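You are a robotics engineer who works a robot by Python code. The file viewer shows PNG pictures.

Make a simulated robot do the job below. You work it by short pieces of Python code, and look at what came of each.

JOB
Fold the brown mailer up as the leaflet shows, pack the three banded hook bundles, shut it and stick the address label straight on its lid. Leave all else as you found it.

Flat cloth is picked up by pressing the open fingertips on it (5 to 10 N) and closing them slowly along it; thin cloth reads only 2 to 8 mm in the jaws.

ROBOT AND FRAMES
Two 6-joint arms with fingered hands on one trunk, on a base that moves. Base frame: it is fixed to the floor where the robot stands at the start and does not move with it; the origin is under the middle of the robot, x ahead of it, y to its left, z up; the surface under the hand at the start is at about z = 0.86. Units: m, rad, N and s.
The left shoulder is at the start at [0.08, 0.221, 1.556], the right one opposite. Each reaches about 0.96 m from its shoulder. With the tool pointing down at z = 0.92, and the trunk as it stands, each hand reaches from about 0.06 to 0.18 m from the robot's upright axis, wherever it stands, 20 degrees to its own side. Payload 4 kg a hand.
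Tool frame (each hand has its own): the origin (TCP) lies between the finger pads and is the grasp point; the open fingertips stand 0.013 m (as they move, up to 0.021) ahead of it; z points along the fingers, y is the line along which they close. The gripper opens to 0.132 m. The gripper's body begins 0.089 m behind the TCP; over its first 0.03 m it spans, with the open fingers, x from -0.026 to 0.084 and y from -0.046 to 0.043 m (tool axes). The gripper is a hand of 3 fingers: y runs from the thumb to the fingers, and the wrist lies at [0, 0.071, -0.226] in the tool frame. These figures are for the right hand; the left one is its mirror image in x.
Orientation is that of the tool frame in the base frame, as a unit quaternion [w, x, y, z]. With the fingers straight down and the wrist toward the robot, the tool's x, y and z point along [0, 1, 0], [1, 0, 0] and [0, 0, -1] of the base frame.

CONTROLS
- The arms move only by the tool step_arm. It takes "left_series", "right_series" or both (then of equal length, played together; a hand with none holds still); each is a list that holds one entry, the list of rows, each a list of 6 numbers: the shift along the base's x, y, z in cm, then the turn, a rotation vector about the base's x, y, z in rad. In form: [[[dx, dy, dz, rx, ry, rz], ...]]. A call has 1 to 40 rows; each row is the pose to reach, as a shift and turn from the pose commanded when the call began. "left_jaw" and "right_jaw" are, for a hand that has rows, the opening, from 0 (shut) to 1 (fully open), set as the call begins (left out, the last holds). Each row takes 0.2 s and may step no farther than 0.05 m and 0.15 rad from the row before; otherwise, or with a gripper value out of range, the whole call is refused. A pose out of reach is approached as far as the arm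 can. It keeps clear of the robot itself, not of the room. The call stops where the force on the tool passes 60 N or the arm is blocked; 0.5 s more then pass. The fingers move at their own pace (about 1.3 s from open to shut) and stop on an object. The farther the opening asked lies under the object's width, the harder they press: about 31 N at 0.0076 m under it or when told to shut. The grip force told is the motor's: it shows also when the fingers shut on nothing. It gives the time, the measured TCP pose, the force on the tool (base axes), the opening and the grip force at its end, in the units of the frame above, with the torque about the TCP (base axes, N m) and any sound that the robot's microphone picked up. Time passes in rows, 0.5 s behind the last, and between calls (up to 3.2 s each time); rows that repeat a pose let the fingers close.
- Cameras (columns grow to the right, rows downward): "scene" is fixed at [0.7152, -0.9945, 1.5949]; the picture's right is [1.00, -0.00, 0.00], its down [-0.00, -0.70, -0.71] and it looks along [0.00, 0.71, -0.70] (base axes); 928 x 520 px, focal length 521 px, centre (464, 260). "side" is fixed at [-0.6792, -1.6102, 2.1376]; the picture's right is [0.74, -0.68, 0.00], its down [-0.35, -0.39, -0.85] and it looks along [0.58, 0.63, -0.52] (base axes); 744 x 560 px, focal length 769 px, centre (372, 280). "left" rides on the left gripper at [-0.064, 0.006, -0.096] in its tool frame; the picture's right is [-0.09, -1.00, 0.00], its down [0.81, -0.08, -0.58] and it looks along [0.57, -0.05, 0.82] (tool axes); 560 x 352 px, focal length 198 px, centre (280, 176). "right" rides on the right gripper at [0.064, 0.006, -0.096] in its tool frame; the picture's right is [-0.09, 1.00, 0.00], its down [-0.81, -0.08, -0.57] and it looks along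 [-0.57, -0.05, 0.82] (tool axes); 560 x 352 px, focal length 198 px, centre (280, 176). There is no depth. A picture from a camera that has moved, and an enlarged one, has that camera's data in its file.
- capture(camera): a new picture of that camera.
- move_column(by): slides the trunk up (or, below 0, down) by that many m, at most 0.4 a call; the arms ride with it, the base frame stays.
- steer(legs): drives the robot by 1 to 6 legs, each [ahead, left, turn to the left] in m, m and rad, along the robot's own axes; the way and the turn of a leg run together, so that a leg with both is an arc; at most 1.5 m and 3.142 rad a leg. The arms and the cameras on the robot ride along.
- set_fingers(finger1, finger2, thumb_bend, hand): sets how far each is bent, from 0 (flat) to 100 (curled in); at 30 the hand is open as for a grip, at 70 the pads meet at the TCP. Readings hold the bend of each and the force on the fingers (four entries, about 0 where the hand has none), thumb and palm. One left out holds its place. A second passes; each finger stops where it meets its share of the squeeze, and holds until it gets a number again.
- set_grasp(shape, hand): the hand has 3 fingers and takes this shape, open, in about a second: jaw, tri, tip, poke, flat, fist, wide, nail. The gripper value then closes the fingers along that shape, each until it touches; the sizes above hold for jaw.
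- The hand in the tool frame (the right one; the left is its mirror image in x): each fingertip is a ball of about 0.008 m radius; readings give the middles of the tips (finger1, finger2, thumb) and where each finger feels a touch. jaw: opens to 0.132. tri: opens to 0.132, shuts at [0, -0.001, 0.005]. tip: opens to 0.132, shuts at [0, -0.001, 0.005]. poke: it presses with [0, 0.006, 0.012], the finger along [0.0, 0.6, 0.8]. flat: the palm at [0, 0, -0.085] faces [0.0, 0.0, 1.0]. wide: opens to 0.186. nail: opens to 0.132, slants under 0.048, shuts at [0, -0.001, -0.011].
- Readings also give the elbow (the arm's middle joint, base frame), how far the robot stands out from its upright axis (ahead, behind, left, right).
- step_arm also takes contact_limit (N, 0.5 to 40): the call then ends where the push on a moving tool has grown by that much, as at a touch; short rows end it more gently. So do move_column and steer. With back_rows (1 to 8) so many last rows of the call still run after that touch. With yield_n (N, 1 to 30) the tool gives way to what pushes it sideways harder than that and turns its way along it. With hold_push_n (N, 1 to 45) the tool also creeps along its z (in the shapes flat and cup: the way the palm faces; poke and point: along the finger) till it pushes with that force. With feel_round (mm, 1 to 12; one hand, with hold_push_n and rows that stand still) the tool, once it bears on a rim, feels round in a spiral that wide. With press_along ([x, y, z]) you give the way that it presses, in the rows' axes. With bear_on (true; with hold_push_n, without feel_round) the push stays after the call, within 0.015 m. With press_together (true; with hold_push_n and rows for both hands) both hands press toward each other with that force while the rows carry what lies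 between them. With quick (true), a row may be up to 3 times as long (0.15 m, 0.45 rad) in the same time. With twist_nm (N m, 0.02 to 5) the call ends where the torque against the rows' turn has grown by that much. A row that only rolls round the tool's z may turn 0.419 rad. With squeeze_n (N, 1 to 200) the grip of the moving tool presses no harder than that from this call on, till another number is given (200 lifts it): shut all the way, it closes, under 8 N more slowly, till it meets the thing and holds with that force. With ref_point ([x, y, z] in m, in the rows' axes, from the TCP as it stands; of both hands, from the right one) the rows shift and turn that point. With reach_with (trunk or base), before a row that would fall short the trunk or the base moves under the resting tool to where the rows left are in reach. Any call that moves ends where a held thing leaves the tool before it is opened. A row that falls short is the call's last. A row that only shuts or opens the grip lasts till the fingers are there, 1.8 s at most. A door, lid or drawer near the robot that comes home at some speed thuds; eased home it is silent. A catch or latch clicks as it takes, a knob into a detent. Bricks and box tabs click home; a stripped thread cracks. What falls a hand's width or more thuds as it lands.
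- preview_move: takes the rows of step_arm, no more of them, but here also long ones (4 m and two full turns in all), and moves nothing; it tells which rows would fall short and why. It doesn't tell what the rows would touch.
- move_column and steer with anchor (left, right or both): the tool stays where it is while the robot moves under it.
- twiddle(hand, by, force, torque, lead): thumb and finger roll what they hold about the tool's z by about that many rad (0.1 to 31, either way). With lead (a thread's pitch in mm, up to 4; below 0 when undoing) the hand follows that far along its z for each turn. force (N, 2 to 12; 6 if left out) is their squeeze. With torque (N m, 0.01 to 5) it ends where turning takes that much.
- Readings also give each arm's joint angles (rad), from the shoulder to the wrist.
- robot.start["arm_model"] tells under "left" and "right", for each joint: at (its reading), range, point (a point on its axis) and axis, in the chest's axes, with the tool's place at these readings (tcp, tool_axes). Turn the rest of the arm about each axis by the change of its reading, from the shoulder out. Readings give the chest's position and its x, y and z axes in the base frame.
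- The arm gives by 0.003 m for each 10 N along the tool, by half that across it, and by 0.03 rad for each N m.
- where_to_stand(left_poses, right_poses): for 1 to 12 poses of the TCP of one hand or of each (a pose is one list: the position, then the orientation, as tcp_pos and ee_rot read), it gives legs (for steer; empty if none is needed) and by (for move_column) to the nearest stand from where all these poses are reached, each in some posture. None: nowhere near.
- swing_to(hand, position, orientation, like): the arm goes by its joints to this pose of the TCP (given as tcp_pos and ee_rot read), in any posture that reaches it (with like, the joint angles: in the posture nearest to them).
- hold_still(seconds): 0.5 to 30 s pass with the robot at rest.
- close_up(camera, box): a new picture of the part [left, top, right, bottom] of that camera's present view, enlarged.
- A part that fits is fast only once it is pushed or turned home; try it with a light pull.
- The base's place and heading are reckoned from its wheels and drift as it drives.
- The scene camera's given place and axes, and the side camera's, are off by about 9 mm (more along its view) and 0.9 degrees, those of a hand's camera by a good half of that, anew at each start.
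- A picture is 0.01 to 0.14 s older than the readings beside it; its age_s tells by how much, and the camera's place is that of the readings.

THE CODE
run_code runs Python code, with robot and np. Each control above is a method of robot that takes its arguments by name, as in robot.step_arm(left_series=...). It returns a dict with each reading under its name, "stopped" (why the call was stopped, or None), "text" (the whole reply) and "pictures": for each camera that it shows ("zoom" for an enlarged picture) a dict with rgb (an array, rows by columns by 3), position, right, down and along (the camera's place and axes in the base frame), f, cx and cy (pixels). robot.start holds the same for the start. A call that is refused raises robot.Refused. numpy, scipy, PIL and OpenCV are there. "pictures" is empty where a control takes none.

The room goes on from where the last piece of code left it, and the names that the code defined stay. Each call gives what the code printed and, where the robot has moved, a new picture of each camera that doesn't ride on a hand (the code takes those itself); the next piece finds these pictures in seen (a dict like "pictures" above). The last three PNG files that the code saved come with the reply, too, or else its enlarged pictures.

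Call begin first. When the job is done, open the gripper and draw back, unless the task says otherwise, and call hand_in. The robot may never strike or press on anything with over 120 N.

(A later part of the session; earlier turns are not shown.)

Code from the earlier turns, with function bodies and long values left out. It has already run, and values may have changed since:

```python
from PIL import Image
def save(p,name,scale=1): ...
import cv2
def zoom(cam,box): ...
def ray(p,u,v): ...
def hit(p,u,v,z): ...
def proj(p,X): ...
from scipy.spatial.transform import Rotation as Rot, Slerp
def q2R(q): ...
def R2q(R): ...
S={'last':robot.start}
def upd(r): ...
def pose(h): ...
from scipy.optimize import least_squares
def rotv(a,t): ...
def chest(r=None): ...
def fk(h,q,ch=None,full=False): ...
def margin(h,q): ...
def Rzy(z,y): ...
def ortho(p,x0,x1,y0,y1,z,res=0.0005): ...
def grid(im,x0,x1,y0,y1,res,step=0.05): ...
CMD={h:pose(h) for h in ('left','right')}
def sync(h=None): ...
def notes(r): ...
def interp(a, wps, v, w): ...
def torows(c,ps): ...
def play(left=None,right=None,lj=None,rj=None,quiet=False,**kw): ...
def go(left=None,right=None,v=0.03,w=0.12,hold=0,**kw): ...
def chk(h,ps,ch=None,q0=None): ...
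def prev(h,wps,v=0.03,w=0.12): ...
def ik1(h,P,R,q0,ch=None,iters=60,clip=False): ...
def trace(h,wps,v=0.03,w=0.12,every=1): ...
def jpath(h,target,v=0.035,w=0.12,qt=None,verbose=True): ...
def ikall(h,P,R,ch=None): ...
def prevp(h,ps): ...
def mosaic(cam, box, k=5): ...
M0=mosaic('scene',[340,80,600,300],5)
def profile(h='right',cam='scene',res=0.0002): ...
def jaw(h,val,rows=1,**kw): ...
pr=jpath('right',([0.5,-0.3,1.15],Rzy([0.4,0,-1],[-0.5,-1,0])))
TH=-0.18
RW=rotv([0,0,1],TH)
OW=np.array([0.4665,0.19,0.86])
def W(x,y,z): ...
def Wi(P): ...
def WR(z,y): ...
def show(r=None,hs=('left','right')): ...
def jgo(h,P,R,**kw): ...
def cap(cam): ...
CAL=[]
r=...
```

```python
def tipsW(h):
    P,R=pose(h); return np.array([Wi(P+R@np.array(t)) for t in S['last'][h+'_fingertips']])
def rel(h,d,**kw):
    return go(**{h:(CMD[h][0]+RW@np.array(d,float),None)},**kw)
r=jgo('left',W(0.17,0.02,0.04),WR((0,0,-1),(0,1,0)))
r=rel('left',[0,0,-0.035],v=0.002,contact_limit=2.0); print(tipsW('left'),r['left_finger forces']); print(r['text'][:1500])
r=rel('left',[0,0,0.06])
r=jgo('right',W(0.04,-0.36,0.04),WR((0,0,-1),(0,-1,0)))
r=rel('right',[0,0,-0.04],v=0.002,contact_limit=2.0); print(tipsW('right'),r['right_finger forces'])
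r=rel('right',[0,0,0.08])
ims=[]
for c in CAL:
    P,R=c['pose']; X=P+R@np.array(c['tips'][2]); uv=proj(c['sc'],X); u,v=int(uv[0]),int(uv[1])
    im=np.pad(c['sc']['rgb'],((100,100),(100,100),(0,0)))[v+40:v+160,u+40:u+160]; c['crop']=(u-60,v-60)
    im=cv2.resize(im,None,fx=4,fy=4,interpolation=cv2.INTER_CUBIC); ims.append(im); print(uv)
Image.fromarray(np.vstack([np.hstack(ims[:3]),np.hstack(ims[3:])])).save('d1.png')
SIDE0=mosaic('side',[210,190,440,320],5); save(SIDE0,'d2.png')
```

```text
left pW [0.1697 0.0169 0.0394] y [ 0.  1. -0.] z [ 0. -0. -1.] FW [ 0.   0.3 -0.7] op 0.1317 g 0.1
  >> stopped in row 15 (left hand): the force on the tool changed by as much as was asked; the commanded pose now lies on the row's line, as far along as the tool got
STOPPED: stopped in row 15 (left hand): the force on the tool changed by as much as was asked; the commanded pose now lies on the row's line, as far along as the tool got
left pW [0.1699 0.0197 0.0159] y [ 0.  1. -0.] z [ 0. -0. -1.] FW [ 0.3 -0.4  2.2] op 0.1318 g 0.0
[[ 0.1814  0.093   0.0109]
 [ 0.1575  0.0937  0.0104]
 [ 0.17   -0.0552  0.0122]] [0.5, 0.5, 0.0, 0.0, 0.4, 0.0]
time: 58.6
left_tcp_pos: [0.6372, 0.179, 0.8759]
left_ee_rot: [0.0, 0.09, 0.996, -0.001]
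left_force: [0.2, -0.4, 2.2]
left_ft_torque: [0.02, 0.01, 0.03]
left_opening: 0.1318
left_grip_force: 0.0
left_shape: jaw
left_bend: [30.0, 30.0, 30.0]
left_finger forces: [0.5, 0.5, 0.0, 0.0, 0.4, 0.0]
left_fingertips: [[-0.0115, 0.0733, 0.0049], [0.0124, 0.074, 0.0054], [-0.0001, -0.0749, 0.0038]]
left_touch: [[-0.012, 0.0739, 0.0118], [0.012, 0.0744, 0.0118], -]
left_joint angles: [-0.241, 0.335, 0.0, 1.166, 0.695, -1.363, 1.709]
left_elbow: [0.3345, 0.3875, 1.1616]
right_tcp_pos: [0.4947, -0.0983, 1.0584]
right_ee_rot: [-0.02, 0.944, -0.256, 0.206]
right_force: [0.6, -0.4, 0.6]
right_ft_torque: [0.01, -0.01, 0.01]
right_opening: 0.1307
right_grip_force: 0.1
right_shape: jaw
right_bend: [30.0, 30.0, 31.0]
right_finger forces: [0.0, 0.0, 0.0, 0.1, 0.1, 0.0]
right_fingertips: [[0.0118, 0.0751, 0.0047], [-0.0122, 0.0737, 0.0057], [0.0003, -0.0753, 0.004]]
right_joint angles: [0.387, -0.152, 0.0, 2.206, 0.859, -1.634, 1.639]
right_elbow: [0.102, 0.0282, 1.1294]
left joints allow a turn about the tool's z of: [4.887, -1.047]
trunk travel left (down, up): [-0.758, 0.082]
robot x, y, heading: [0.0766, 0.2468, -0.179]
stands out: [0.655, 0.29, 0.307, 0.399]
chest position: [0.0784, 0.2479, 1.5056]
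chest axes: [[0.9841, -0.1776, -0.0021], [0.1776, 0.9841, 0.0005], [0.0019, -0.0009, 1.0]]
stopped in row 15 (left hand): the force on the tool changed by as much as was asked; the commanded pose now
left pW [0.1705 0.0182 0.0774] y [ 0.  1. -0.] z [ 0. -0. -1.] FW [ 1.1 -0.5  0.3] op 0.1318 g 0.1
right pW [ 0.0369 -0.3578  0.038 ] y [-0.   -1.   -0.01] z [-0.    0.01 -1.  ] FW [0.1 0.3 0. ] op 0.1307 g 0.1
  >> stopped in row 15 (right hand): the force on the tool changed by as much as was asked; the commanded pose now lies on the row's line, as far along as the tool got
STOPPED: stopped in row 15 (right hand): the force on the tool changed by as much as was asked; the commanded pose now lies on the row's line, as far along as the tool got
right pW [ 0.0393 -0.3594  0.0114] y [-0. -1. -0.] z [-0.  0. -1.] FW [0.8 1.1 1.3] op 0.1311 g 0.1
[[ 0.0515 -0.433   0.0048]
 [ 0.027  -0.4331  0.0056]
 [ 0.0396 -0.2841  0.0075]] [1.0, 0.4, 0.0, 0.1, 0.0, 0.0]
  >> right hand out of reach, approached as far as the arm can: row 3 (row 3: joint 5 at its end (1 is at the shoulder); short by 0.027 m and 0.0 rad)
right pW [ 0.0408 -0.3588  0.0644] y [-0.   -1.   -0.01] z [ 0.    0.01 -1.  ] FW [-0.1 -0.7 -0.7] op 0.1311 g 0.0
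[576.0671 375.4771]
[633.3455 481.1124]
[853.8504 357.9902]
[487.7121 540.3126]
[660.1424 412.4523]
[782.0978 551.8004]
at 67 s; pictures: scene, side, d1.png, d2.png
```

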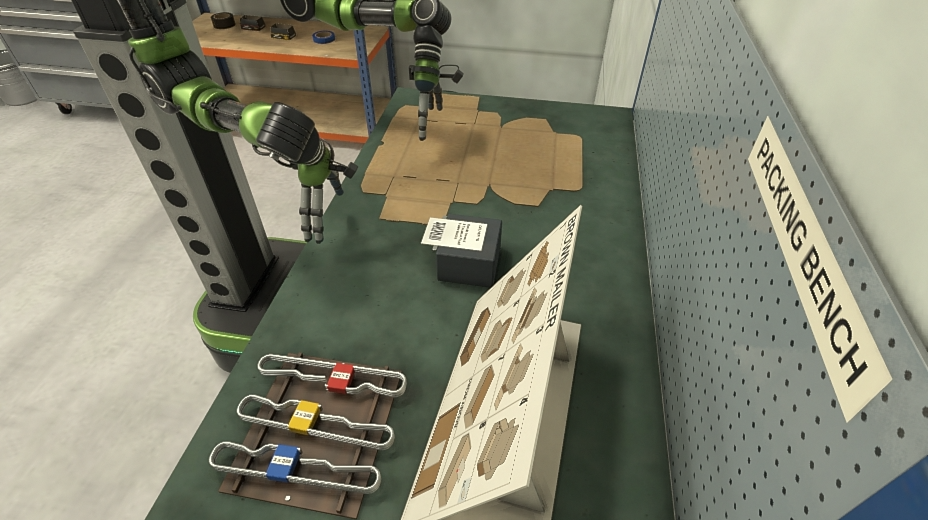

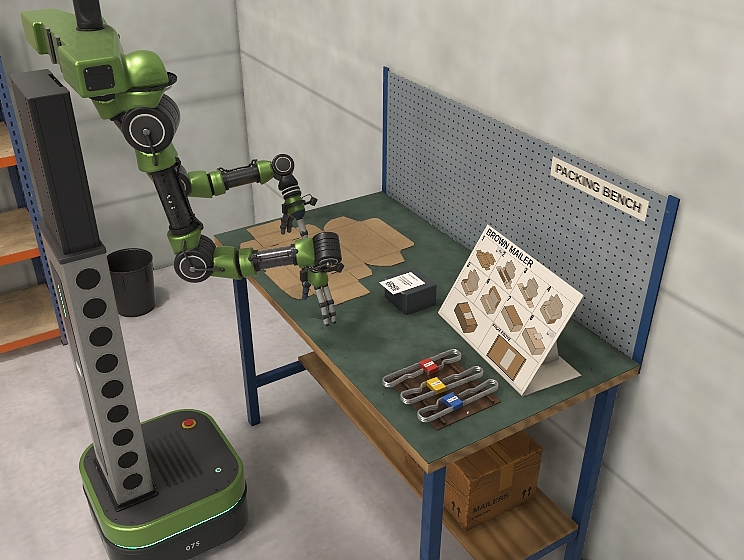

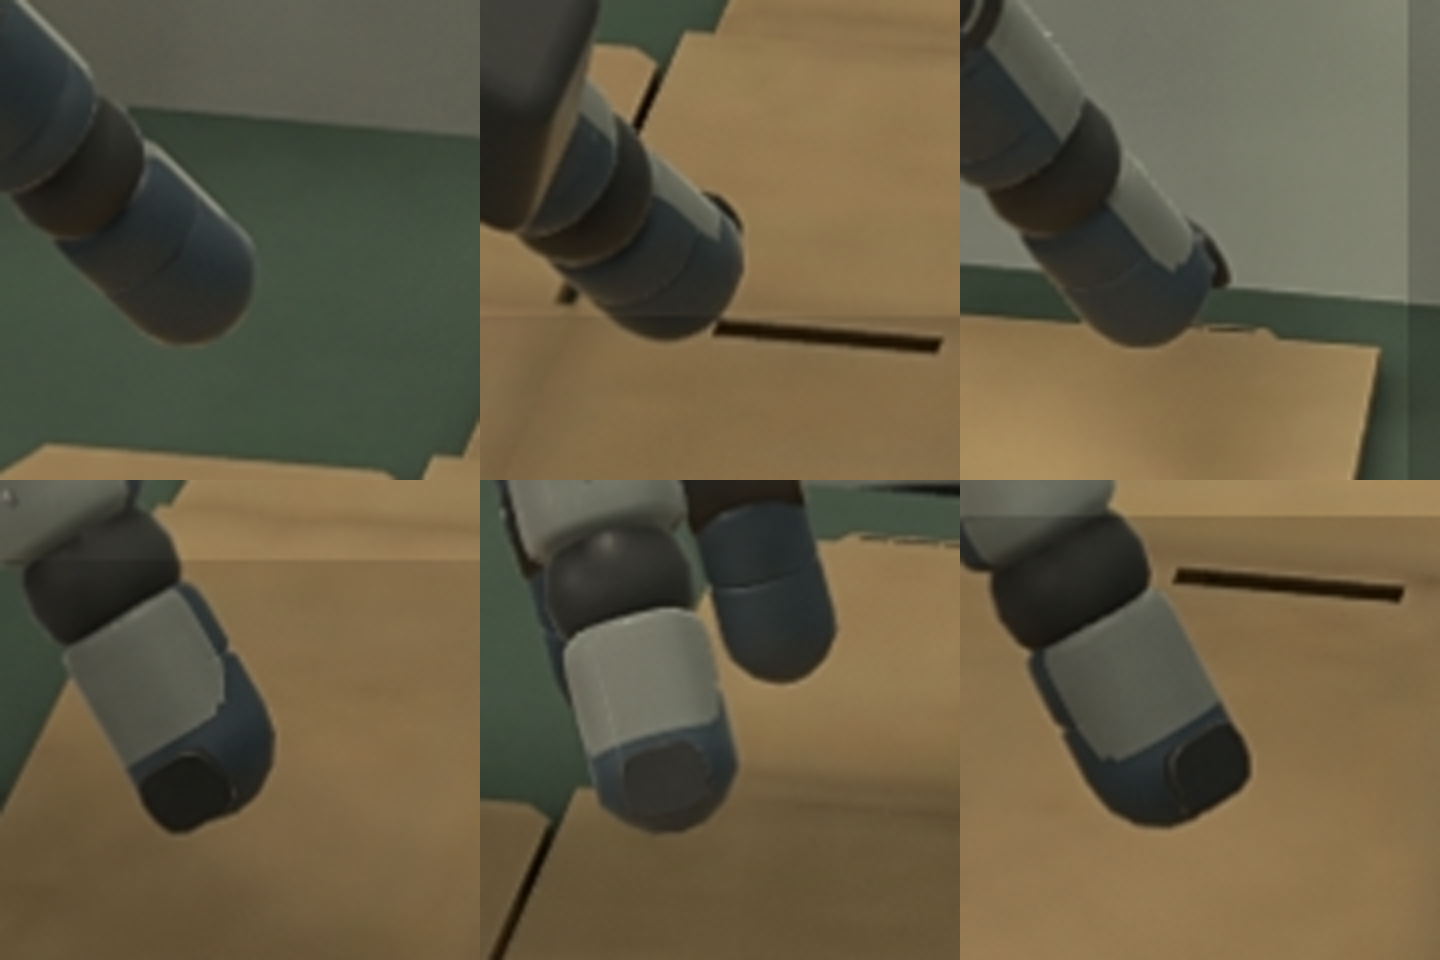

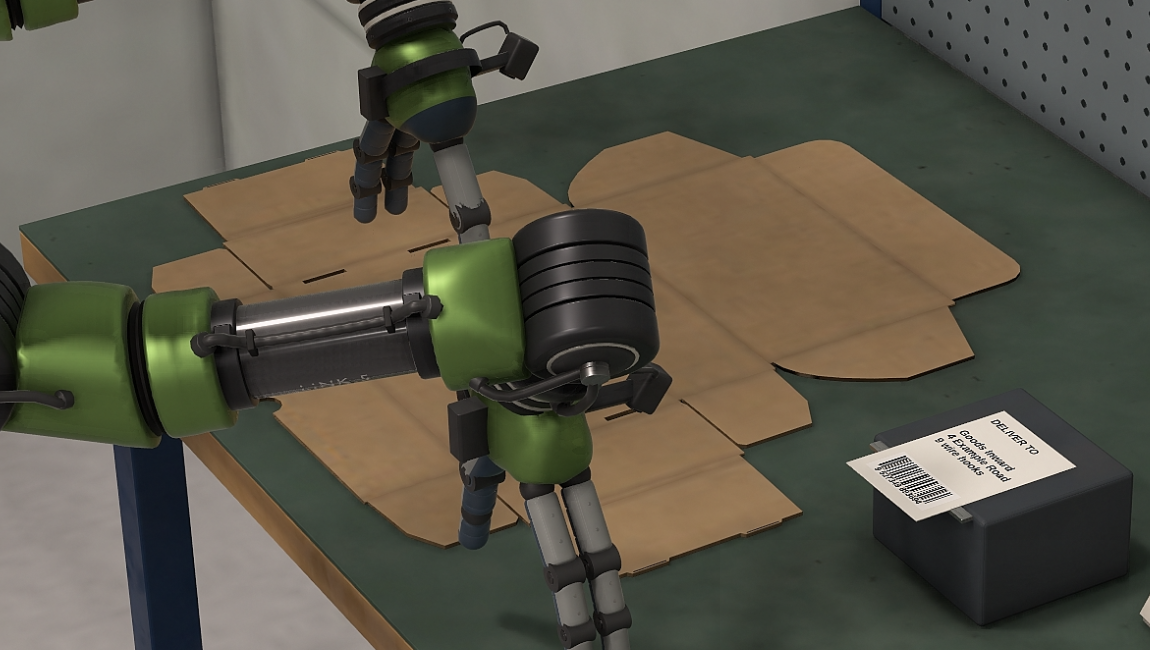

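```python
obs={0:dict(RB=(1095.5,196.5),RF=(1114.5,399),LB=(447.5,275),LIb=(87,249),LIf=(117,572),RIb=(1519,66),RIf=(1553,434),LBe1=(259,80),LBe2=(311,42)),
1:dict(RB=(902.5,163),RF=(963,418),LB=(420.5,383),LIb=(254,401),LIf=(368,601),RIf=(1665,391),LBe1=(258,246),LBe2=(265,204)),
2:dict(LB=(735.5,494.5),LF=(885,608),LIb=(579,650),LIf=(773,793),LBe2=(510,431),LD1=(289,285),LD2=(383,355),LFe1=(947,801),LFe2=(1000,797)),
3:dict(LB=(386.5,203.5),RB=(1072,258.5),RF=(1061.5,457),RIb=(1448,217),RIf=(1431,551),RBe1=(1262,48),RBe2=(1206,12),LFe1=(152,651)),
4:dict(LB=(543,101),LF=(511,411),RB=(1186,354),RF=(1118,516),RIb=(1380,369),RIf=(1267,589),RBe1=(1365,196),RBe2=(1354,147),LFe1=(171,686)),
5:dict(RB=(916,478),RF=(762,602),RIb=(1092,636),RIf=(893,791),RBe1=(1146,461),RBe2=(1155,403),RD1=(1386,243),RD2=(1288,321),RFe1=(710,804),RFe2=(654,802))}
oo=dict(LB=(516,740),LF=(489,900),RB=(1040,825),RF=(1014,984),LIb=(209,632),LIf=(163,908),RIf=(1320,1094),LBe1=(397,535),LBe2=(450,518),LD1=(471,269),LD2=(453,376),LFe1=(311,1058),LFe2=(355,1091),RD1=(1235,392),RD2=(1217,497),RBe1=(1218,666),RBe2=(1174,633),RFe1=(1133,1190),RFe2=(1079,1208))
P0={k:np.array([1.08-(v[1]-.5)*0.0005,0.54-(v[0]-.5)*0.0005,0.863]) for k,v in oo.items()}
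osc={k:proj(M0,v) for k,v in P0.items()}
P0['RIb']=np.array([0.67,-0.14,0.863])
osd=dict(LIf=(185,193),LF=(324,276),LB=(428,245),LFe1=(153,267),LD1=(668,132),LD2=(609,148),RD1=(974,356),RD2=(908,377),RBe1=(812,423),RBe2=(808,398),RIb=(802,512),RFe1=(444,545),RFe2=(410,535))
th=[(185,275),(192,268),(180,277),(202,275),(186,282),(208,275)]
names=list(P0)
def corr(p,d):
    # d: rotation (cam axes) and shift (cam axes)
    A=np.stack([p['right'],p['down'],p['along']],1); A2=A@Rot.from_rotvec(d[:3]).as_matrix()
    q=dict(p); q.update(position=p['position']+A@d[3:6],right=A2[:,0],down=A2[:,1],along=A2[:,2]); return q
def res(x):
    dr,dl,ds,dd=x[0:6],x[6:12],x[12:18],x[18:24]; zt=x[24]; pts={k:np.r_[x[25+2*i:27+2*i],zt] for i,k in enumerate(names)}
    pe=x[25+2*len(names):].reshape(6,6)
    out=[dr[:3]/0.01,dr[3:]/0.004,dl[:3]/0.01,dl[3:]/0.004,ds[:3]/0.02,ds[3:]/0.012,dd[:3]/0.02,dd[3:]/0.012,[(zt-0.8625)/0.001],(pe[:,:3]/0.003).ravel(),(pe[:,3:]/0.0008).ravel()]
    for i,o in obs.items():
        p=corr(corr(CAL[i]['pic'],dr if i<3 else dl),pe[i])
        out+= [(proj(p,pts[k])-v)/1.5 for k,v in o.items()]
        P,R=CAL[i]['pose']; X=P+R@np.array(CAL[i]['tips'][2])
        out.append((proj(corr(CAL[i]['sc'],ds),X)-(np.array(CAL[i]['crop'])+np.array(th[i])/4))/2.5)
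    p=corr(M0,ds); out+=[(proj(p,pts[k])-v)/1.5 for k,v in osc.items()]
    p=corr(SIDE0,dd); out+=[(proj(p,pts[k])-v)/1.5 for k,v in osd.items()]
    return np.concatenate(out)
x0=np.r_[np.zeros(24),0.8625,np.concatenate([P0[k][:2] for k in names]),np.zeros(36)]
sol=least_squares(res,x0,x_scale=0.001); x=sol.x
print(np.sqrt(np.mean(sol.fun**2)),np.abs(sol.fun).max()); print(x[:24].reshape(4,6),x[24])
DC=dict(right=x[0:6],left=x[6:12],scene=x[12:18],side=x[18:24])
PT={k:Wi(np.r_[x[25+2*i:27+2*i],x[24]]) for i,k in enumerate(names)}
for k,v in PT.items(): print(k,v)
print(x[25+2*len(names):].reshape(6,6))
```

```text
0.456599100019658 2.399301016175006
[[ 0.0042  0.0018  0.0018  0.0016  0.0068 -0.0096]
 [ 0.0017  0.0046  0.008   0.0013 -0.0011 -0.0039]
 [ 0.001   0.0094  0.0043 -0.007  -0.0015 -0.0026]
 [ 0.      0.002  -0.0009  0.003   0.0016 -0.0017]] 0.8631427466510199
LB [0.2296 0.1429 0.0031]
LF [0.1487 0.142  0.0031]
RB [ 0.2327 -0.1251  0.0031]
RF [ 0.1521 -0.126   0.0031]
LIb [0.2577 0.3044 0.0031]
LIf [0.1167 0.3025 0.0031]
RIf [ 0.1237 -0.2869  0.0031]
LBe1 [0.3215 0.2192 0.0031]
LBe2 [0.3344 0.1947 0.0031]
LD1 [0.4591 0.2063 0.0031]
LD2 [0.4057 0.2053 0.0031]
LFe1 [0.0545 0.2162 0.0031]
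LFe2 [0.0421 0.1912 0.0031]
RD1 [ 0.4634 -0.1836  0.0031]
RD2 [ 0.41   -0.1843  0.0031]
RBe1 [ 0.3264 -0.1994  0.0031]
RBe2 [ 0.3388 -0.1744  0.0031]
RFe1 [ 0.0602 -0.2027  0.0031]
RFe2 [ 0.0473 -0.1787  0.0031]
RIb [ 0.2646 -0.2854  0.0031]
[[ 0.0003 -0.0005 -0.0008 -0.0005 -0.0003 -0.0003]
 [-0.0004 -0.0011  0.0005  0.0001  0.0005 -0.0005]
 [ 0.0004  0.0018  0.0005  0.0005  0.      0.0004]
 [-0.0001 -0.0012 -0.0007 -0.0002  0.0004 -0.0001]
 [ 0.0002  0.002   0.0013  0.0003 -0.0003  0.0004]
 [ 0.0001 -0.0005  0.0002 -0.0001 -0.0002 -0.0004]]
at 67 s; pictures: none, as the robot has not moved
```

```python
def cmos(cam,box=None,k=3):
    if box is None: box=[0,0,560,352]
    return corr(mosaic(cam,box,k),DC[cam])
def czoom(cam,box): return corr(zoom(cam,[float(b) for b in box]),DC[cam])
def ccap(cam): return corr(cap(cam),DC[cam])
BX=dict(x=0.1908,y=0.0085,a=0.012)
def B(x,y,z): return W(*(np.array([BX['x'],BX['y'],0])+rotv([0,0,1],BX['a'])@np.array([x,y,z],float)))
def RBm(): return RW@rotv([0,0,1],BX['a'])
def Bi(P): return (np.asarray(P,float)-B(0,0,0))@RBm()
def BR(z,y): return RBm()@Rzy(z,y)
def orthoB(p,x0,x1,y0,y1,z,res=0.0005,step=0.05,frame='B'):
    xs=np.arange(x1,x0,-res)-res/2; ys=np.arange(y1,y0,-res)-res/2
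    X,Y=np.meshgrid(xs,ys,indexing='ij'); P=np.stack([X,Y,np.full_like(X,z)],-1)
    P=P@RBm().T+B(0,0,0) if frame=='B' else P@RW.T+OW
    uv=proj(p,P).astype('float32')
    im=cv2.remap(np.asarray(p['rgb']).astype('uint8'),uv[...,0]-0.5,uv[...,1]-0.5,cv2.INTER_CUBIC)
    return grid(im,x0,x1,y0,y1,res,step) if step else im
Image.fromarray(orthoB(corr(M0,DC['scene']),-0.22,0.4,-0.4,0.35,0.003,0.0005)).save('e1.png')
Image.fromarray(orthoB(corr(CAL[0]['pic'],DC['right']),-0.16,0.16,-0.32,-0.08,0.003,0.0002,0.02)).save('e2.png')
```

```text
at 67 s; pictures: e1.png, e2.png
```

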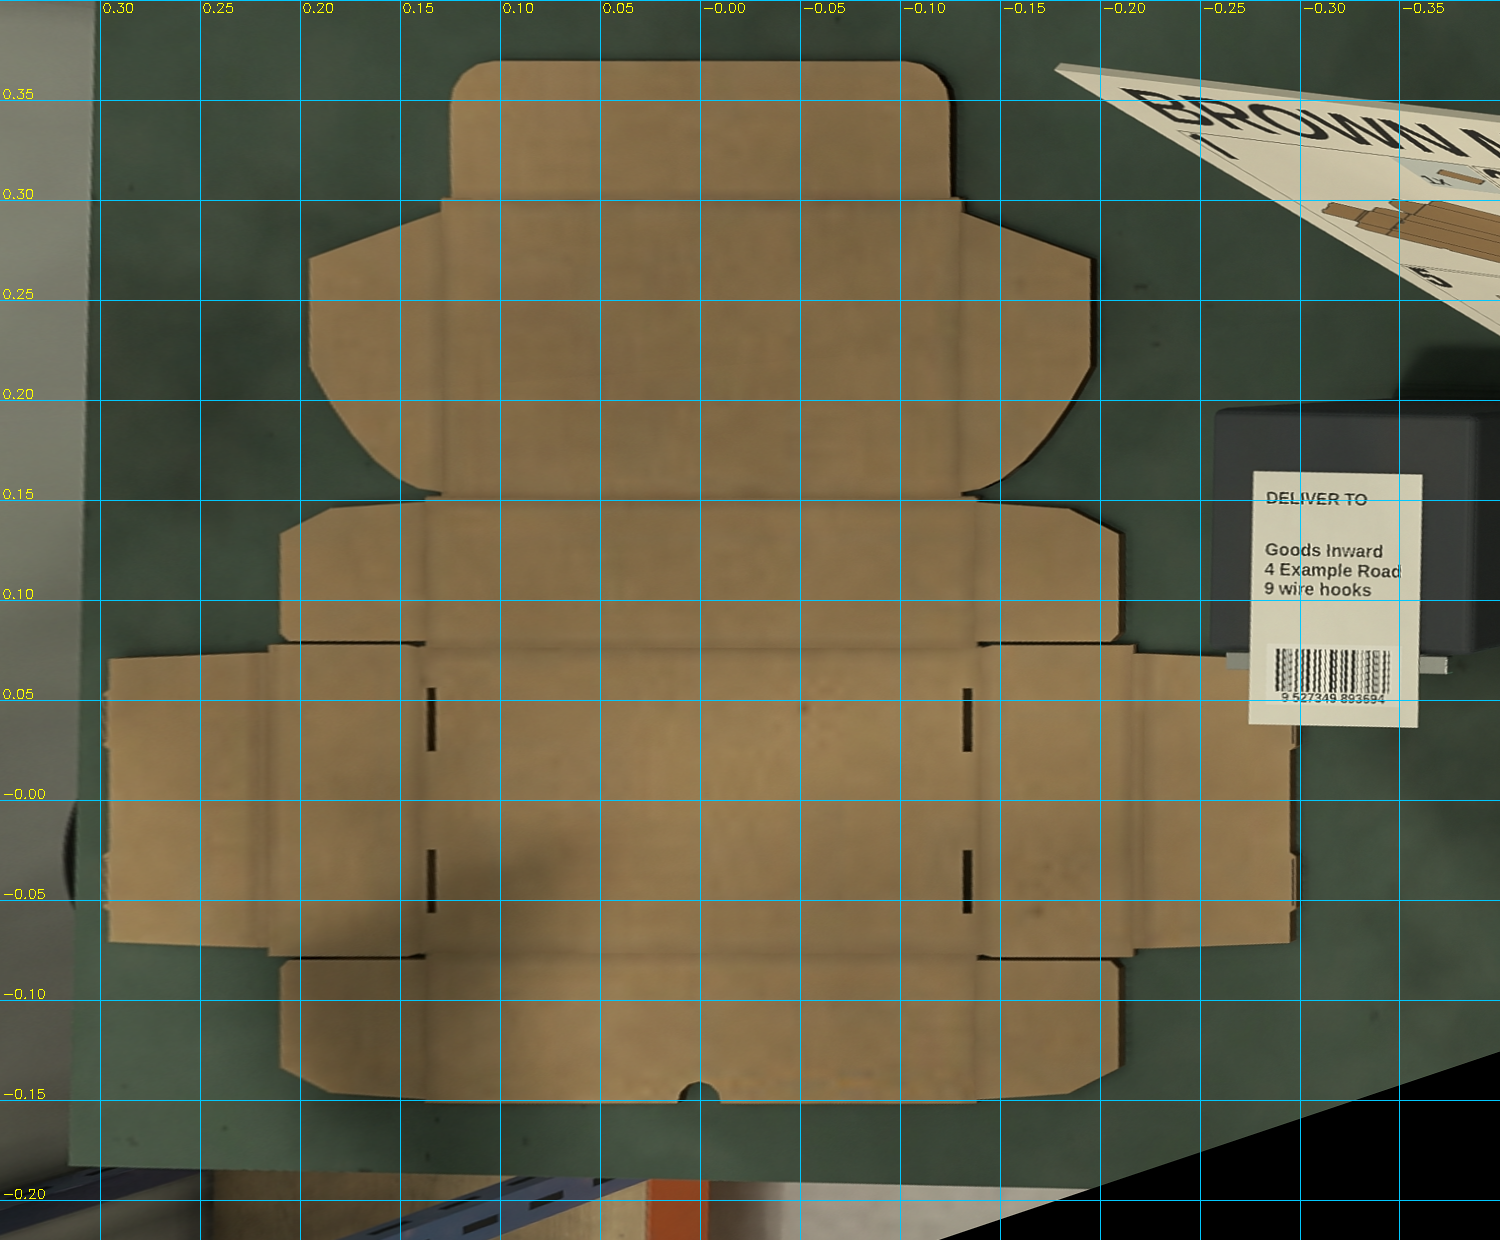

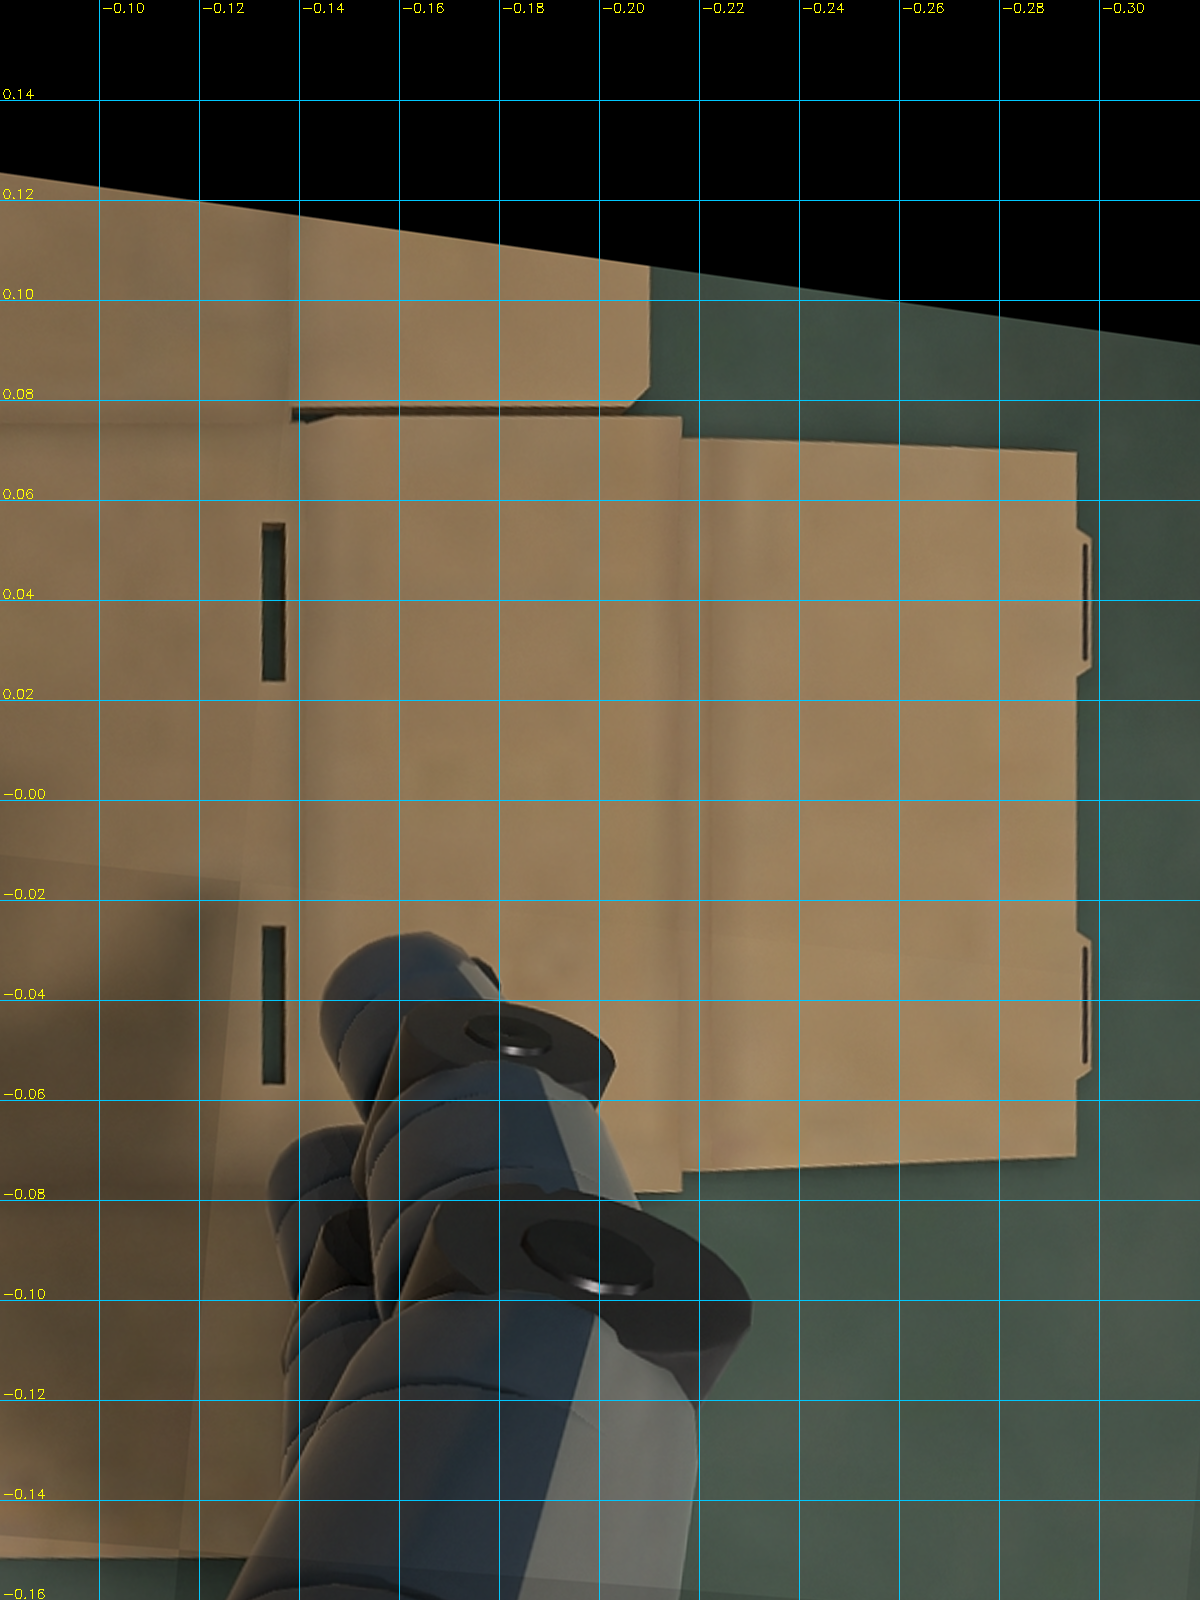

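```python
r=jgo('right',W(0.08,-0.28,0.15),WR((0.4,0,-0.9),(-0.4,-1,0)))
FT={};TT={}
def fing(h,f1=None,f2=None,t=None):
    a={k:v for k,v in (('finger1',f1),('finger2',f2),('thumb_bend',t)) if v is not None}
    r=upd(robot.set_fingers(hand=h,**a)); notes(r); return r
for b in (0,15,30,45,60,70,80,90,100):
    r=fing('right',b,b,0); r=upd(robot.hold_still(seconds=0.5)); FT[b]=r['right_fingertips'][0]; print(b,r['right_fingertips'],r['right_bend'])
r=fing('right',0,0,0)
for b in (0,15,30,45,60,70,80,90,100):
    r=fing('right',0,0,b); r=upd(robot.hold_still(seconds=0.5)); TT[b]=r['right_fingertips'][2]; print(b,r['right_fingertips'][2],r['right_bend'])
r=fing('right',0,0,0)
r=upd(robot.set_grasp(shape='jaw',hand='right'))
for o in (1,0.8,0.6,0.4,0.2,0.1,0.05):
    r=jaw('right',o); print(o,r['right_fingertips'],r['right_opening'])
r=upd(robot.set_grasp(shape='wide',hand='right')); print(r['right_fingertips'])
r=upd(robot.set_grasp(shape='poke',hand='right')); r=upd(robot.hold_still(seconds=1)); print('poke',r['right_fingertips'])
r=upd(robot.set_grasp(shape='jaw',hand='right')); r=upd(robot.hold_still(seconds=1))
r=upd(robot.set_grasp(shape='fist',hand='right')); r=upd(robot.hold_still(seconds=1)); print('fist',r['right_fingertips'])
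r=upd(robot.set_grasp(shape='jaw',hand='right'))
try:
    import matplotlib; print('mpl ok')
except Exception as e: print(e)
```

```text
right pW [ 0.0784 -0.28    0.1518] y [-0.31 -0.94 -0.14] z [ 0.4  -0.   -0.92] FW [-0.3  0.7 -0.2] op 0.1311 g 0.1
0 [[0.0118, 0.1021, -0.0121], [-0.0122, 0.1031, -0.0124], [-0.0003, -0.1048, -0.0151]] [0.0, 0.0, 3.0]
15 [[0.0114, 0.0929, -0.0052], [-0.0119, 0.0886, -0.0032], [-0.0003, -0.1048, -0.0151]] [11.0, 15.0, 4.0]
30 [[0.0122, 0.0744, 0.0055], [-0.0135, 0.0737, 0.004], [-0.0003, -0.1048, -0.0151]] [30.0, 30.0, 4.0]
45 [[0.0119, 0.0484, 0.0051], [-0.0126, 0.0489, 0.0052], [-0.0003, -0.1048, -0.0151]] [45.0, 45.0, 5.0]
60 [[0.0117, 0.0252, 0.0061], [-0.0125, 0.0253, 0.0063], [-0.0003, -0.1048, -0.0151]] [60.0, 60.0, 5.0]
70 [[0.0118, 0.0085, 0.0063], [-0.0121, 0.0083, 0.0042], [-0.0003, -0.1048, -0.0151]] [70.0, 70.0, 5.0]
80 [[0.0114, -0.0074, -0.009], [-0.0114, -0.008, -0.0095], [-0.0003, -0.1048, -0.0151]] [80.0, 80.0, 5.0]
90 [[0.0126, -0.0177, -0.025], [-0.0125, -0.018, -0.0247], [-0.0003, -0.1048, -0.0151]] [90.0, 90.0, 5.0]
100 [[0.0124, -0.0223, -0.0437], [-0.0121, -0.0216, -0.0447], [-0.0003, -0.1048, -0.0151]] [100.0, 100.0, 5.0]
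0 [-0.0003, -0.1048, -0.0151] [8.0, 10.0, 5.0]
15 [-0.0001, -0.0903, -0.0051] [0.0, 0.0, 5.0]
30 [0.0003, -0.0739, 0.0038] [0.0, 0.0, 30.0]
45 [-0.0001, -0.05, 0.0044] [0.0, 0.0, 45.0]
60 [0.0004, -0.0268, 0.0043] [0.0, 0.0, 60.0]
70 [0.0001, -0.0096, 0.0049] [0.0, 0.0, 70.0]
80 [0.0, 0.0046, -0.0047] [0.0, 0.0, 80.0]
90 [-0.0001, 0.0173, -0.0135] [0.0, 0.0, 89.0]
100 [-0.0002, 0.0272, -0.0256] [0.0, 0.0, 100.0]
1 [[0.012, 0.074, 0.005], [-0.0123, 0.0742, 0.0045], [-0.0001, -0.0767, 0.0042]] 0.1319
0.8 [[0.012, 0.0597, 0.0061], [-0.012, 0.0597, 0.006], [0.0, -0.0603, 0.0049]] 0.1062
0.6 [[0.0115, 0.0466, 0.0064], [-0.0121, 0.0476, 0.0056], [-0.0007, -0.0479, 0.004]] 0.0788
0.4 [[0.0115, 0.0342, 0.0048], [-0.0118, 0.0336, 0.0048], [-0.0006, -0.0343, 0.004]] 0.0518
0.2 [[0.0112, 0.0205, 0.0048], [-0.0123, 0.0212, 0.0053], [0.0, -0.0219, 0.0035]] 0.0258
0.1 [[0.0122, 0.0134, 0.0054], [-0.0119, 0.0136, 0.0045], [-0.0002, -0.0158, 0.0033]] 0.0132
0.05 [[0.0121, 0.0098, 0.0043], [-0.0112, 0.0101, 0.0049], [-0.0006, -0.011, 0.003]] 0.0074
[[0.0128, 0.1007, -0.0107], [-0.012, 0.0996, -0.0111], [0.0, -0.1013, -0.0133]]
poke [[0.0117, 0.0142, -0.023], [-0.012, 0.0151, -0.0228], [0.0003, 0.0269, -0.0142]]
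fist [[0.0119, -0.0346, -0.0747], [-0.0118, -0.034, -0.0749], [-0.0004, 0.0029, 0.0064]]
No module named 'matplotlib'
at 115 s; pictures: scene, side
```

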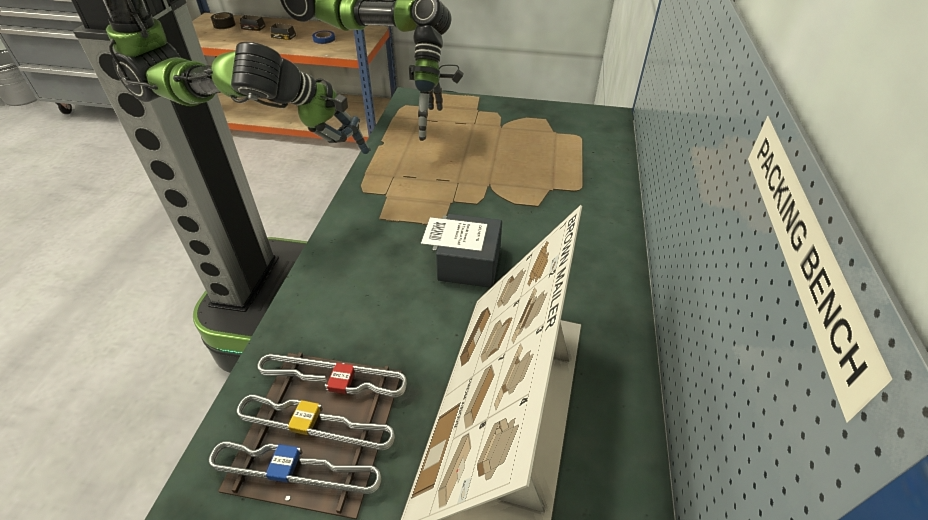

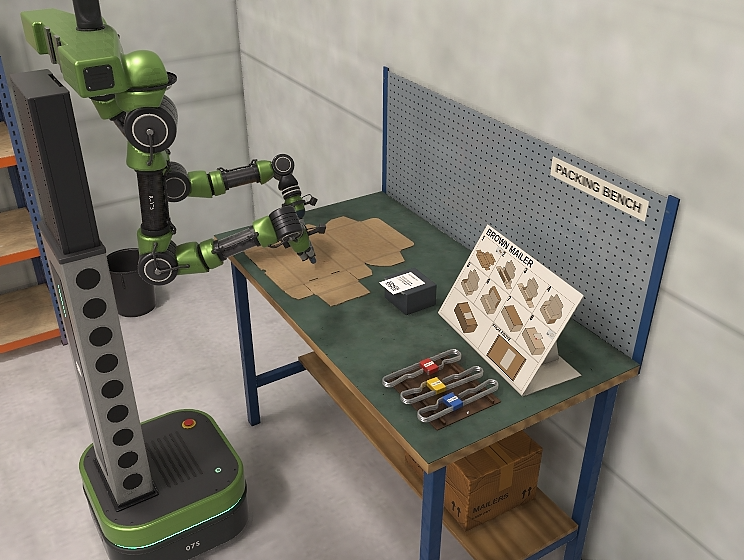

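```python
r=upd(robot.hold_still(seconds=1.5)); print(r['right_fingertips'])
ZH=0.0015
def mk():
    pan={}
    pan['base']=([(-.0762,-.14),(.0762,-.14),(.0762,.14),(-.0762,.14)],[])
    hf=('f',(-.0762,0),(0,1,0)); hb=('b',(.0762,0),(0,-1,0)); hl=('lid',(.1515,0),(0,-1,0)); ht=('tuck',(.301,0),(0,-1,0))
    pan['f']=([(-.0762,-.1378),(-.0762,.1378),(-.1515,.1378),(-.1515,-.1378)],[hf])
    pan['b']=([(.0762,-.1378),(.0762,.1378),(.1515,.1378),(.1515,-.1378)],[hb])
    pan['lid']=([(.1515,-.13),(.1515,.13),(.301,.13),(.301,-.13)],[hb,hl])
    pan['tuck']=([(.301,-.125),(.301,.125),(.346,.125),(.362,.118),(.369,.102),(.369,-.102),(.362,-.118),(.346,-.125)],[hb,hl,ht])
    for s,n in ((1,'L'),(-1,'R')):
        ax=(s,0,0)
        for t,m,h in ((-1,'F',hf),(1,'B',hb)):
            pan['e'+m+n]=([(t*x,s*y) for x,y in [(.0795,.1378),(.0795,.2055),(.0835,.2098),(.133,.2098),(.146,.185),(.149,.1378)]],[h,('e'+m+n,(0,s*.1378),ax)])
        hs=('s'+n,(0,s*.14),ax); h1=('q'+n,(0,s*.216),ax); h2=('r'+n,(0,s*.2228),ax)
        pan['s'+n]=([(-.0775,s*.14),(.0775,s*.14),(.0775,s*.216),(-.0775,s*.216)],[hs])
        pan['q'+n]=([(-.0735,s*.216),(.0735,s*.216),(.0735,s*.2228),(-.0735,s*.2228)],[hs,h1])
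        pan['r'+n]=([(-.0735,s*.2228),(.0735,s*.2228),(.0705,s*.295),(-.0705,s*.295)],[hs,h1,h2])
        pan['d'+n]=([(.154,s*.13),(.157,s*.145),(.170,s*.164),(.19,s*.18),(.217,s*.195),(.2705,s*.195),(.294,s*.13)],[hb,hl,('d'+n,(0,s*.13),ax)])
    return pan
PAN=mk(); ANG={k:0. for k in PAN if k!='base'}
def ptf(name,pts,ang=None):
    # flat box coords (x,y[,dz]) -> box coords
    a=dict(ANG); a.update(ang or {})
    p=np.atleast_2d(np.array(pts,float)); p=np.c_[p[:,:2],ZH+(p[:,2] if p.shape[1]>2 else 0*p[:,0])]
    for key,o,ax in PAN[name][1][::-1]:
        o=np.array([o[0],o[1],ZH]); p=(p-o)@rotv(ax,np.radians(a[key])).T+o
    return p
def B2(p): return np.atleast_2d(p)@RBm().T+B(0,0,0)
def polys(ang=None): return {k:B2(ptf(k,v[0],ang)) for k,v in PAN.items()}
def fchain(t,thumb):
    if thumb:
        b=np.array([0.030,-0.090]); T=np.array([-t[1],t[2]]); l1,l2=0.0505,0.0555
        d=min(np.linalg.norm(T-b),l1+l2-1e-4); a0=np.arctan2(-(T-b)[0],(T-b)[1]); a1=a0-np.arccos((l1*l1+d*d-l2*l2)/(2*l1*d))
        k=b+l1*np.array([-np.sin(a1),np.cos(a1)])
        return [np.array([t[0],-p[0],p[1]]) for p in (b,k,(k+T)/2,T)]
    b=np.array([0.030,-0.091]); T=np.array([t[1],t[2]]); L=[0.051,0.035,0.0217]
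    best=None
    for a2 in np.radians(np.arange(0,110,0.5)):
        a=np.cumsum([0,a2,0.65*a2+0.087]); v=np.array([-(L*np.sin(a)).sum(),(L*np.cos(a)).sum()])
        e=abs(np.linalg.norm(v)-np.linalg.norm(T-b))
        if best is None or e<best[0]: best=(e,a,v)
    _,a,v=best; a=a+np.arctan2(-(T-b)[0],(T-b)[1])-np.arctan2(-v[0],v[1])
    ps=[b]
    for l,ai in zip(L,a): ps.append(ps[-1]+l*np.array([-np.sin(ai),np.cos(ai)]))
    ps[-1]=T
    return [np.array([t[0],p[0],p[1]]) for p in ps]
_hc={}
def hand_local(h,tips):
    key=(h,tuple(np.round(np.array(tips).ravel(),4)))
    if key in _hc: return _hc[key]
    s=1 if h=='right' else -1; sp=[]
    def seg(a,b,r0,r1,n,name):
        for u in np.linspace(0,1,n): sp.append((np.array(a)*(1-u)+np.array(b)*u,r0*(1-u)+r1*u,name))
    for i,t in enumerate(tips):
        c=fchain(t,i==2); nm=['f1','f2','th'][i]; e=0.001*(i==2)
        seg(c[0],c[1],.0095+e,.0095+e,7,nm+'a'); seg(c[1],c[2],.009+e,.0085+e,6,nm+'b'); seg(c[2],c[3],.0085+e,.008+e/2,5,nm+'c')
    seg((0,-.018,-.112),(0,.018,-.112),.028,.028,3,'palm'); seg((0,0,-.125),(0,.071,-.226),.034,.04,6,'wrist')
    seg((0,.071,-.226),(0,.071,-.226),.055,.055,1,'wrist2'); seg((s*.03,.006,-.115),(s*.07,.006,-.104),.012,.018,3,'cam')
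    out=(np.array([p[0] for p in sp]),np.array([p[1] for p in sp]),[p[2] for p in sp]); _hc[key]=out; return out
def tips_jaw(o,h='right'):
    s=1 if h=='right' else -1; y=0.003 if o==0 else 0.008+0.066*o
    return [[s*.012,y,.005],[-s*.012,y,.005],[0,-y-0.001+0.003*(o==0),.004]]
def tips_bend(f1,f2,t,h='right'):
    s=1 if h=='right' else -1
    I=lambda D,b:[np.interp(b,list(D),[D[k][i] for k in D]) for i in (1,2)]
    return [[s*.012,*I(FT,f1)],[-s*.012,*I(FT,f2)],[0,*I(TT,t)]]
def spheres(h,P=None,R=None,tips=None):
    if P is None: P,R=pose(h)
    c,r,n=hand_local(h,tips if tips is not None else S['last'][h+'_fingertips']); return c@R.T+P,r,n
def dpoly(C,poly):
    n=np.cross(poly[1]-poly[0],poly[2]-poly[1]); n/=np.linalg.norm(n)
    h=(C-poly[0])@n; inside=np.ones(len(C),bool); de=np.full(len(C),9.)
    for a,b in zip(poly,np.roll(poly,-1,0)):
        e=b-a; inside&=(np.cross(e,C-a)@n)>=0
        t=np.clip((C-a)@e/(e@e),0,1); de=np.minimum(de,np.linalg.norm(C-a-t[:,None]*e,axis=1))
    return np.where(inside,np.abs(h),de)
YL=0.318
def clear(h,P,R,tips,ang=None,thr=0.004,other=None):
    C,r,n=spheres(h,P,R,tips); out={}
    for k,p in polys(ang).items():
        d=dpoly(C,p)-r-0.0015; i=d.argmin()
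        if d[i]<thr: out[k]=(n[i],round(d[i]*1000,1))
    Cw=(C-OW)@RW; d=np.linalg.norm(np.c_[np.maximum(-Cw[:,0],0),np.maximum(Cw[:,1]-YL,0),np.maximum(Cw[:,2],0)],axis=1)-r; i=d.argmin()
    if d[i]<thr: out['table']=(n[i],round(d[i]*1000,1))
    if other is not None:
        C2,r2,n2=other; D=np.linalg.norm(C[:,None]-C2[None],axis=2)-r[:,None]-r2[None]; i,j=np.unravel_index(D.argmin(),D.shape)
        if D[i,j]<0.02: out['other']=(n[i],n2[j],round(D[i,j]*1000,1))
    return {k:tuple(float(x) if not isinstance(x,str) else x for x in v) for k,v in out.items()}
def overlay(p,ang=None,hands=(),col=(0,255,255)):
    im=np.ascontiguousarray(np.asarray(p['rgb']).astype('uint8'))
    for k,pl in polys(ang).items():
        for a,b in zip(pl,np.roll(pl,-1,0)):
            if min((a-p['position'])@p['along'],(b-p['position'])@p['along'])<0.01: continue
            uv=(proj(p,np.array([a,b]))-.5)*16
            if np.abs(uv).max()<1e6: cv2.line(im,tuple(int(x) for x in uv[0]),tuple(int(x) for x in uv[1]),col,1,cv2.LINE_AA,4)
    for h in hands:
        C,r,n=spheres(h)
        for c,rr in zip(C,r):
            uv=proj(p,c); cv2.circle(im,(int(uv[0]),int(uv[1])),int(rr*p['f']/((c-p['position'])@p['along'])),(255,0,0),1)
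    return im
def boxview(cam,half=0.3,c=(0.03,0,0.04)):
    base=robot.start['pictures'][cam]; X=B(*c); uv=proj(corr(base,DC[cam]),X); s=base['f']*half/((X-base['position'])@base['along'])
    Hh,Ww=base['rgb'].shape[:2]; a=Hh/Ww
    return czoom(cam,[max(0,uv[0]-s),max(0,uv[1]-s*a),min(Ww,uv[0]+s),min(Hh,uv[1]+s*a)])
def look(name='v.png',half=0.3,c=(0.03,0,0.04),ov=True,hands=(),sc=1.25):
    global V
    V={k:boxview(k,half,c) for k in ('scene','side')}
    ims=[overlay(V[k],hands=hands) if ov else np.asarray(V[k]['rgb']).astype('uint8') for k in V]
    im=np.zeros((560,928+744,3),np.uint8); im[:520,:928]=ims[0]; im[:,928:]=ims[1]
    Image.fromarray(cv2.resize(im,None,fx=sc,fy=sc,interpolation=cv2.INTER_CUBIC)).save(name)
look(hands=('left','right'),half=0.35,c=(0,0,0.1))
```

```text
[[0.0123, -0.0466, -0.0311], [-0.0123, -0.0464, -0.0312], [-0.0005, -0.0343, 0.0141]]
at 119 s; pictures: scene, side
```

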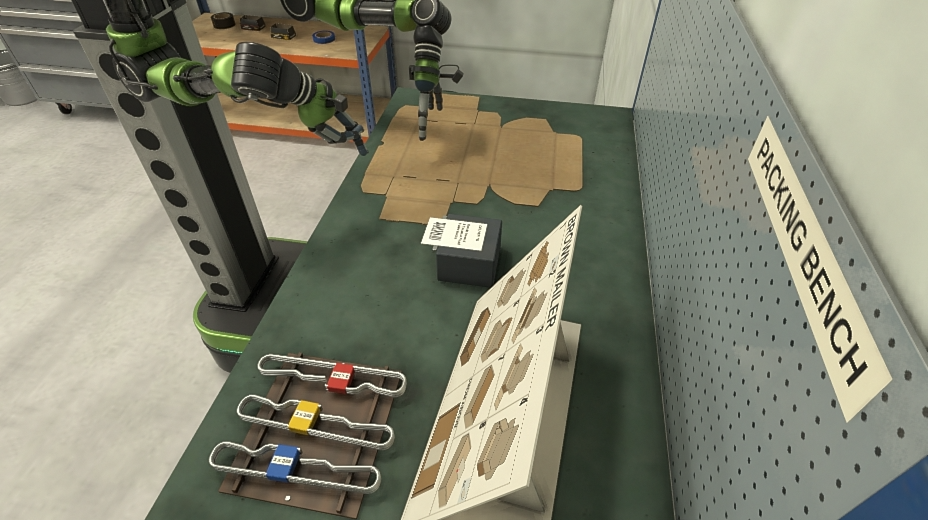

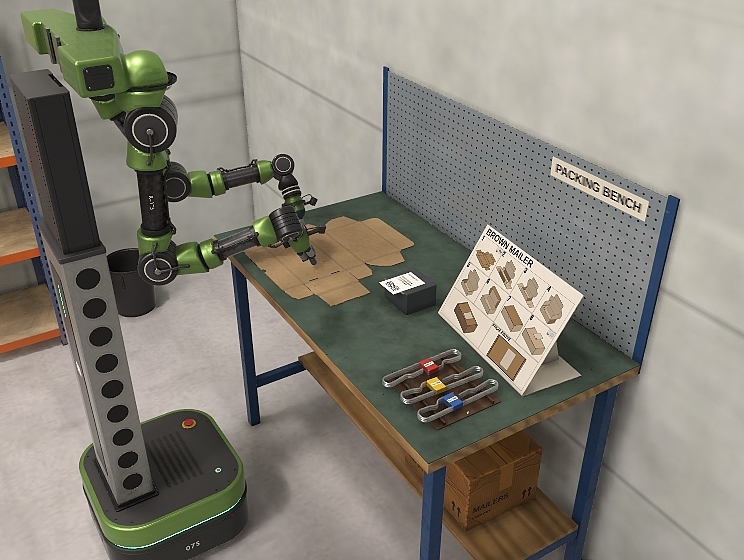

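```python
r=upd(robot.set_grasp(shape='fist',hand='right')); r=upd(robot.hold_still(seconds=1)); print(r['right_fingertips'])
r=fing('right',t=0); r=upd(robot.hold_still(seconds=1)); print(r['right_fingertips'],r['right_finger forces'])
r=fing('right',30,30,None); r=upd(robot.hold_still(seconds=1)); print(r['right_fingertips'],r['right_finger forces'])
r=upd(robot.set_grasp(shape='jaw',hand='right')); r=upd(robot.hold_still(seconds=1)); print(r['right_fingertips'])
look.__defaults__=('v.png',0.3,(0.03,0,0.04),True,(),1.15)
look(hands=('left','right'),half=0.35,c=(0,0,0.1))
```

```text
[[0.0124, -0.0361, -0.0747], [-0.0128, -0.035, -0.0753], [-0.0002, 0.0008, 0.0061]]
[[0.0124, -0.037, -0.0898], [-0.0125, -0.0372, -0.0899], [0.0002, -0.1018, -0.0139]] [0.0, 0.0, 0.1, 0.1, 0.0, 0.1]
[[0.0123, -0.0422, -0.0853], [-0.0116, -0.0422, -0.0852], [-0.0005, -0.0989, -0.0104]] [0.1, 0.0, 0.0, 0.0, 0.0, 0.1]
[[0.0117, -0.0439, -0.0734], [-0.0117, -0.0441, -0.0741], [0.0002, -0.0637, 0.0084]]
at 131 s; pictures: scene, side, v.png
```

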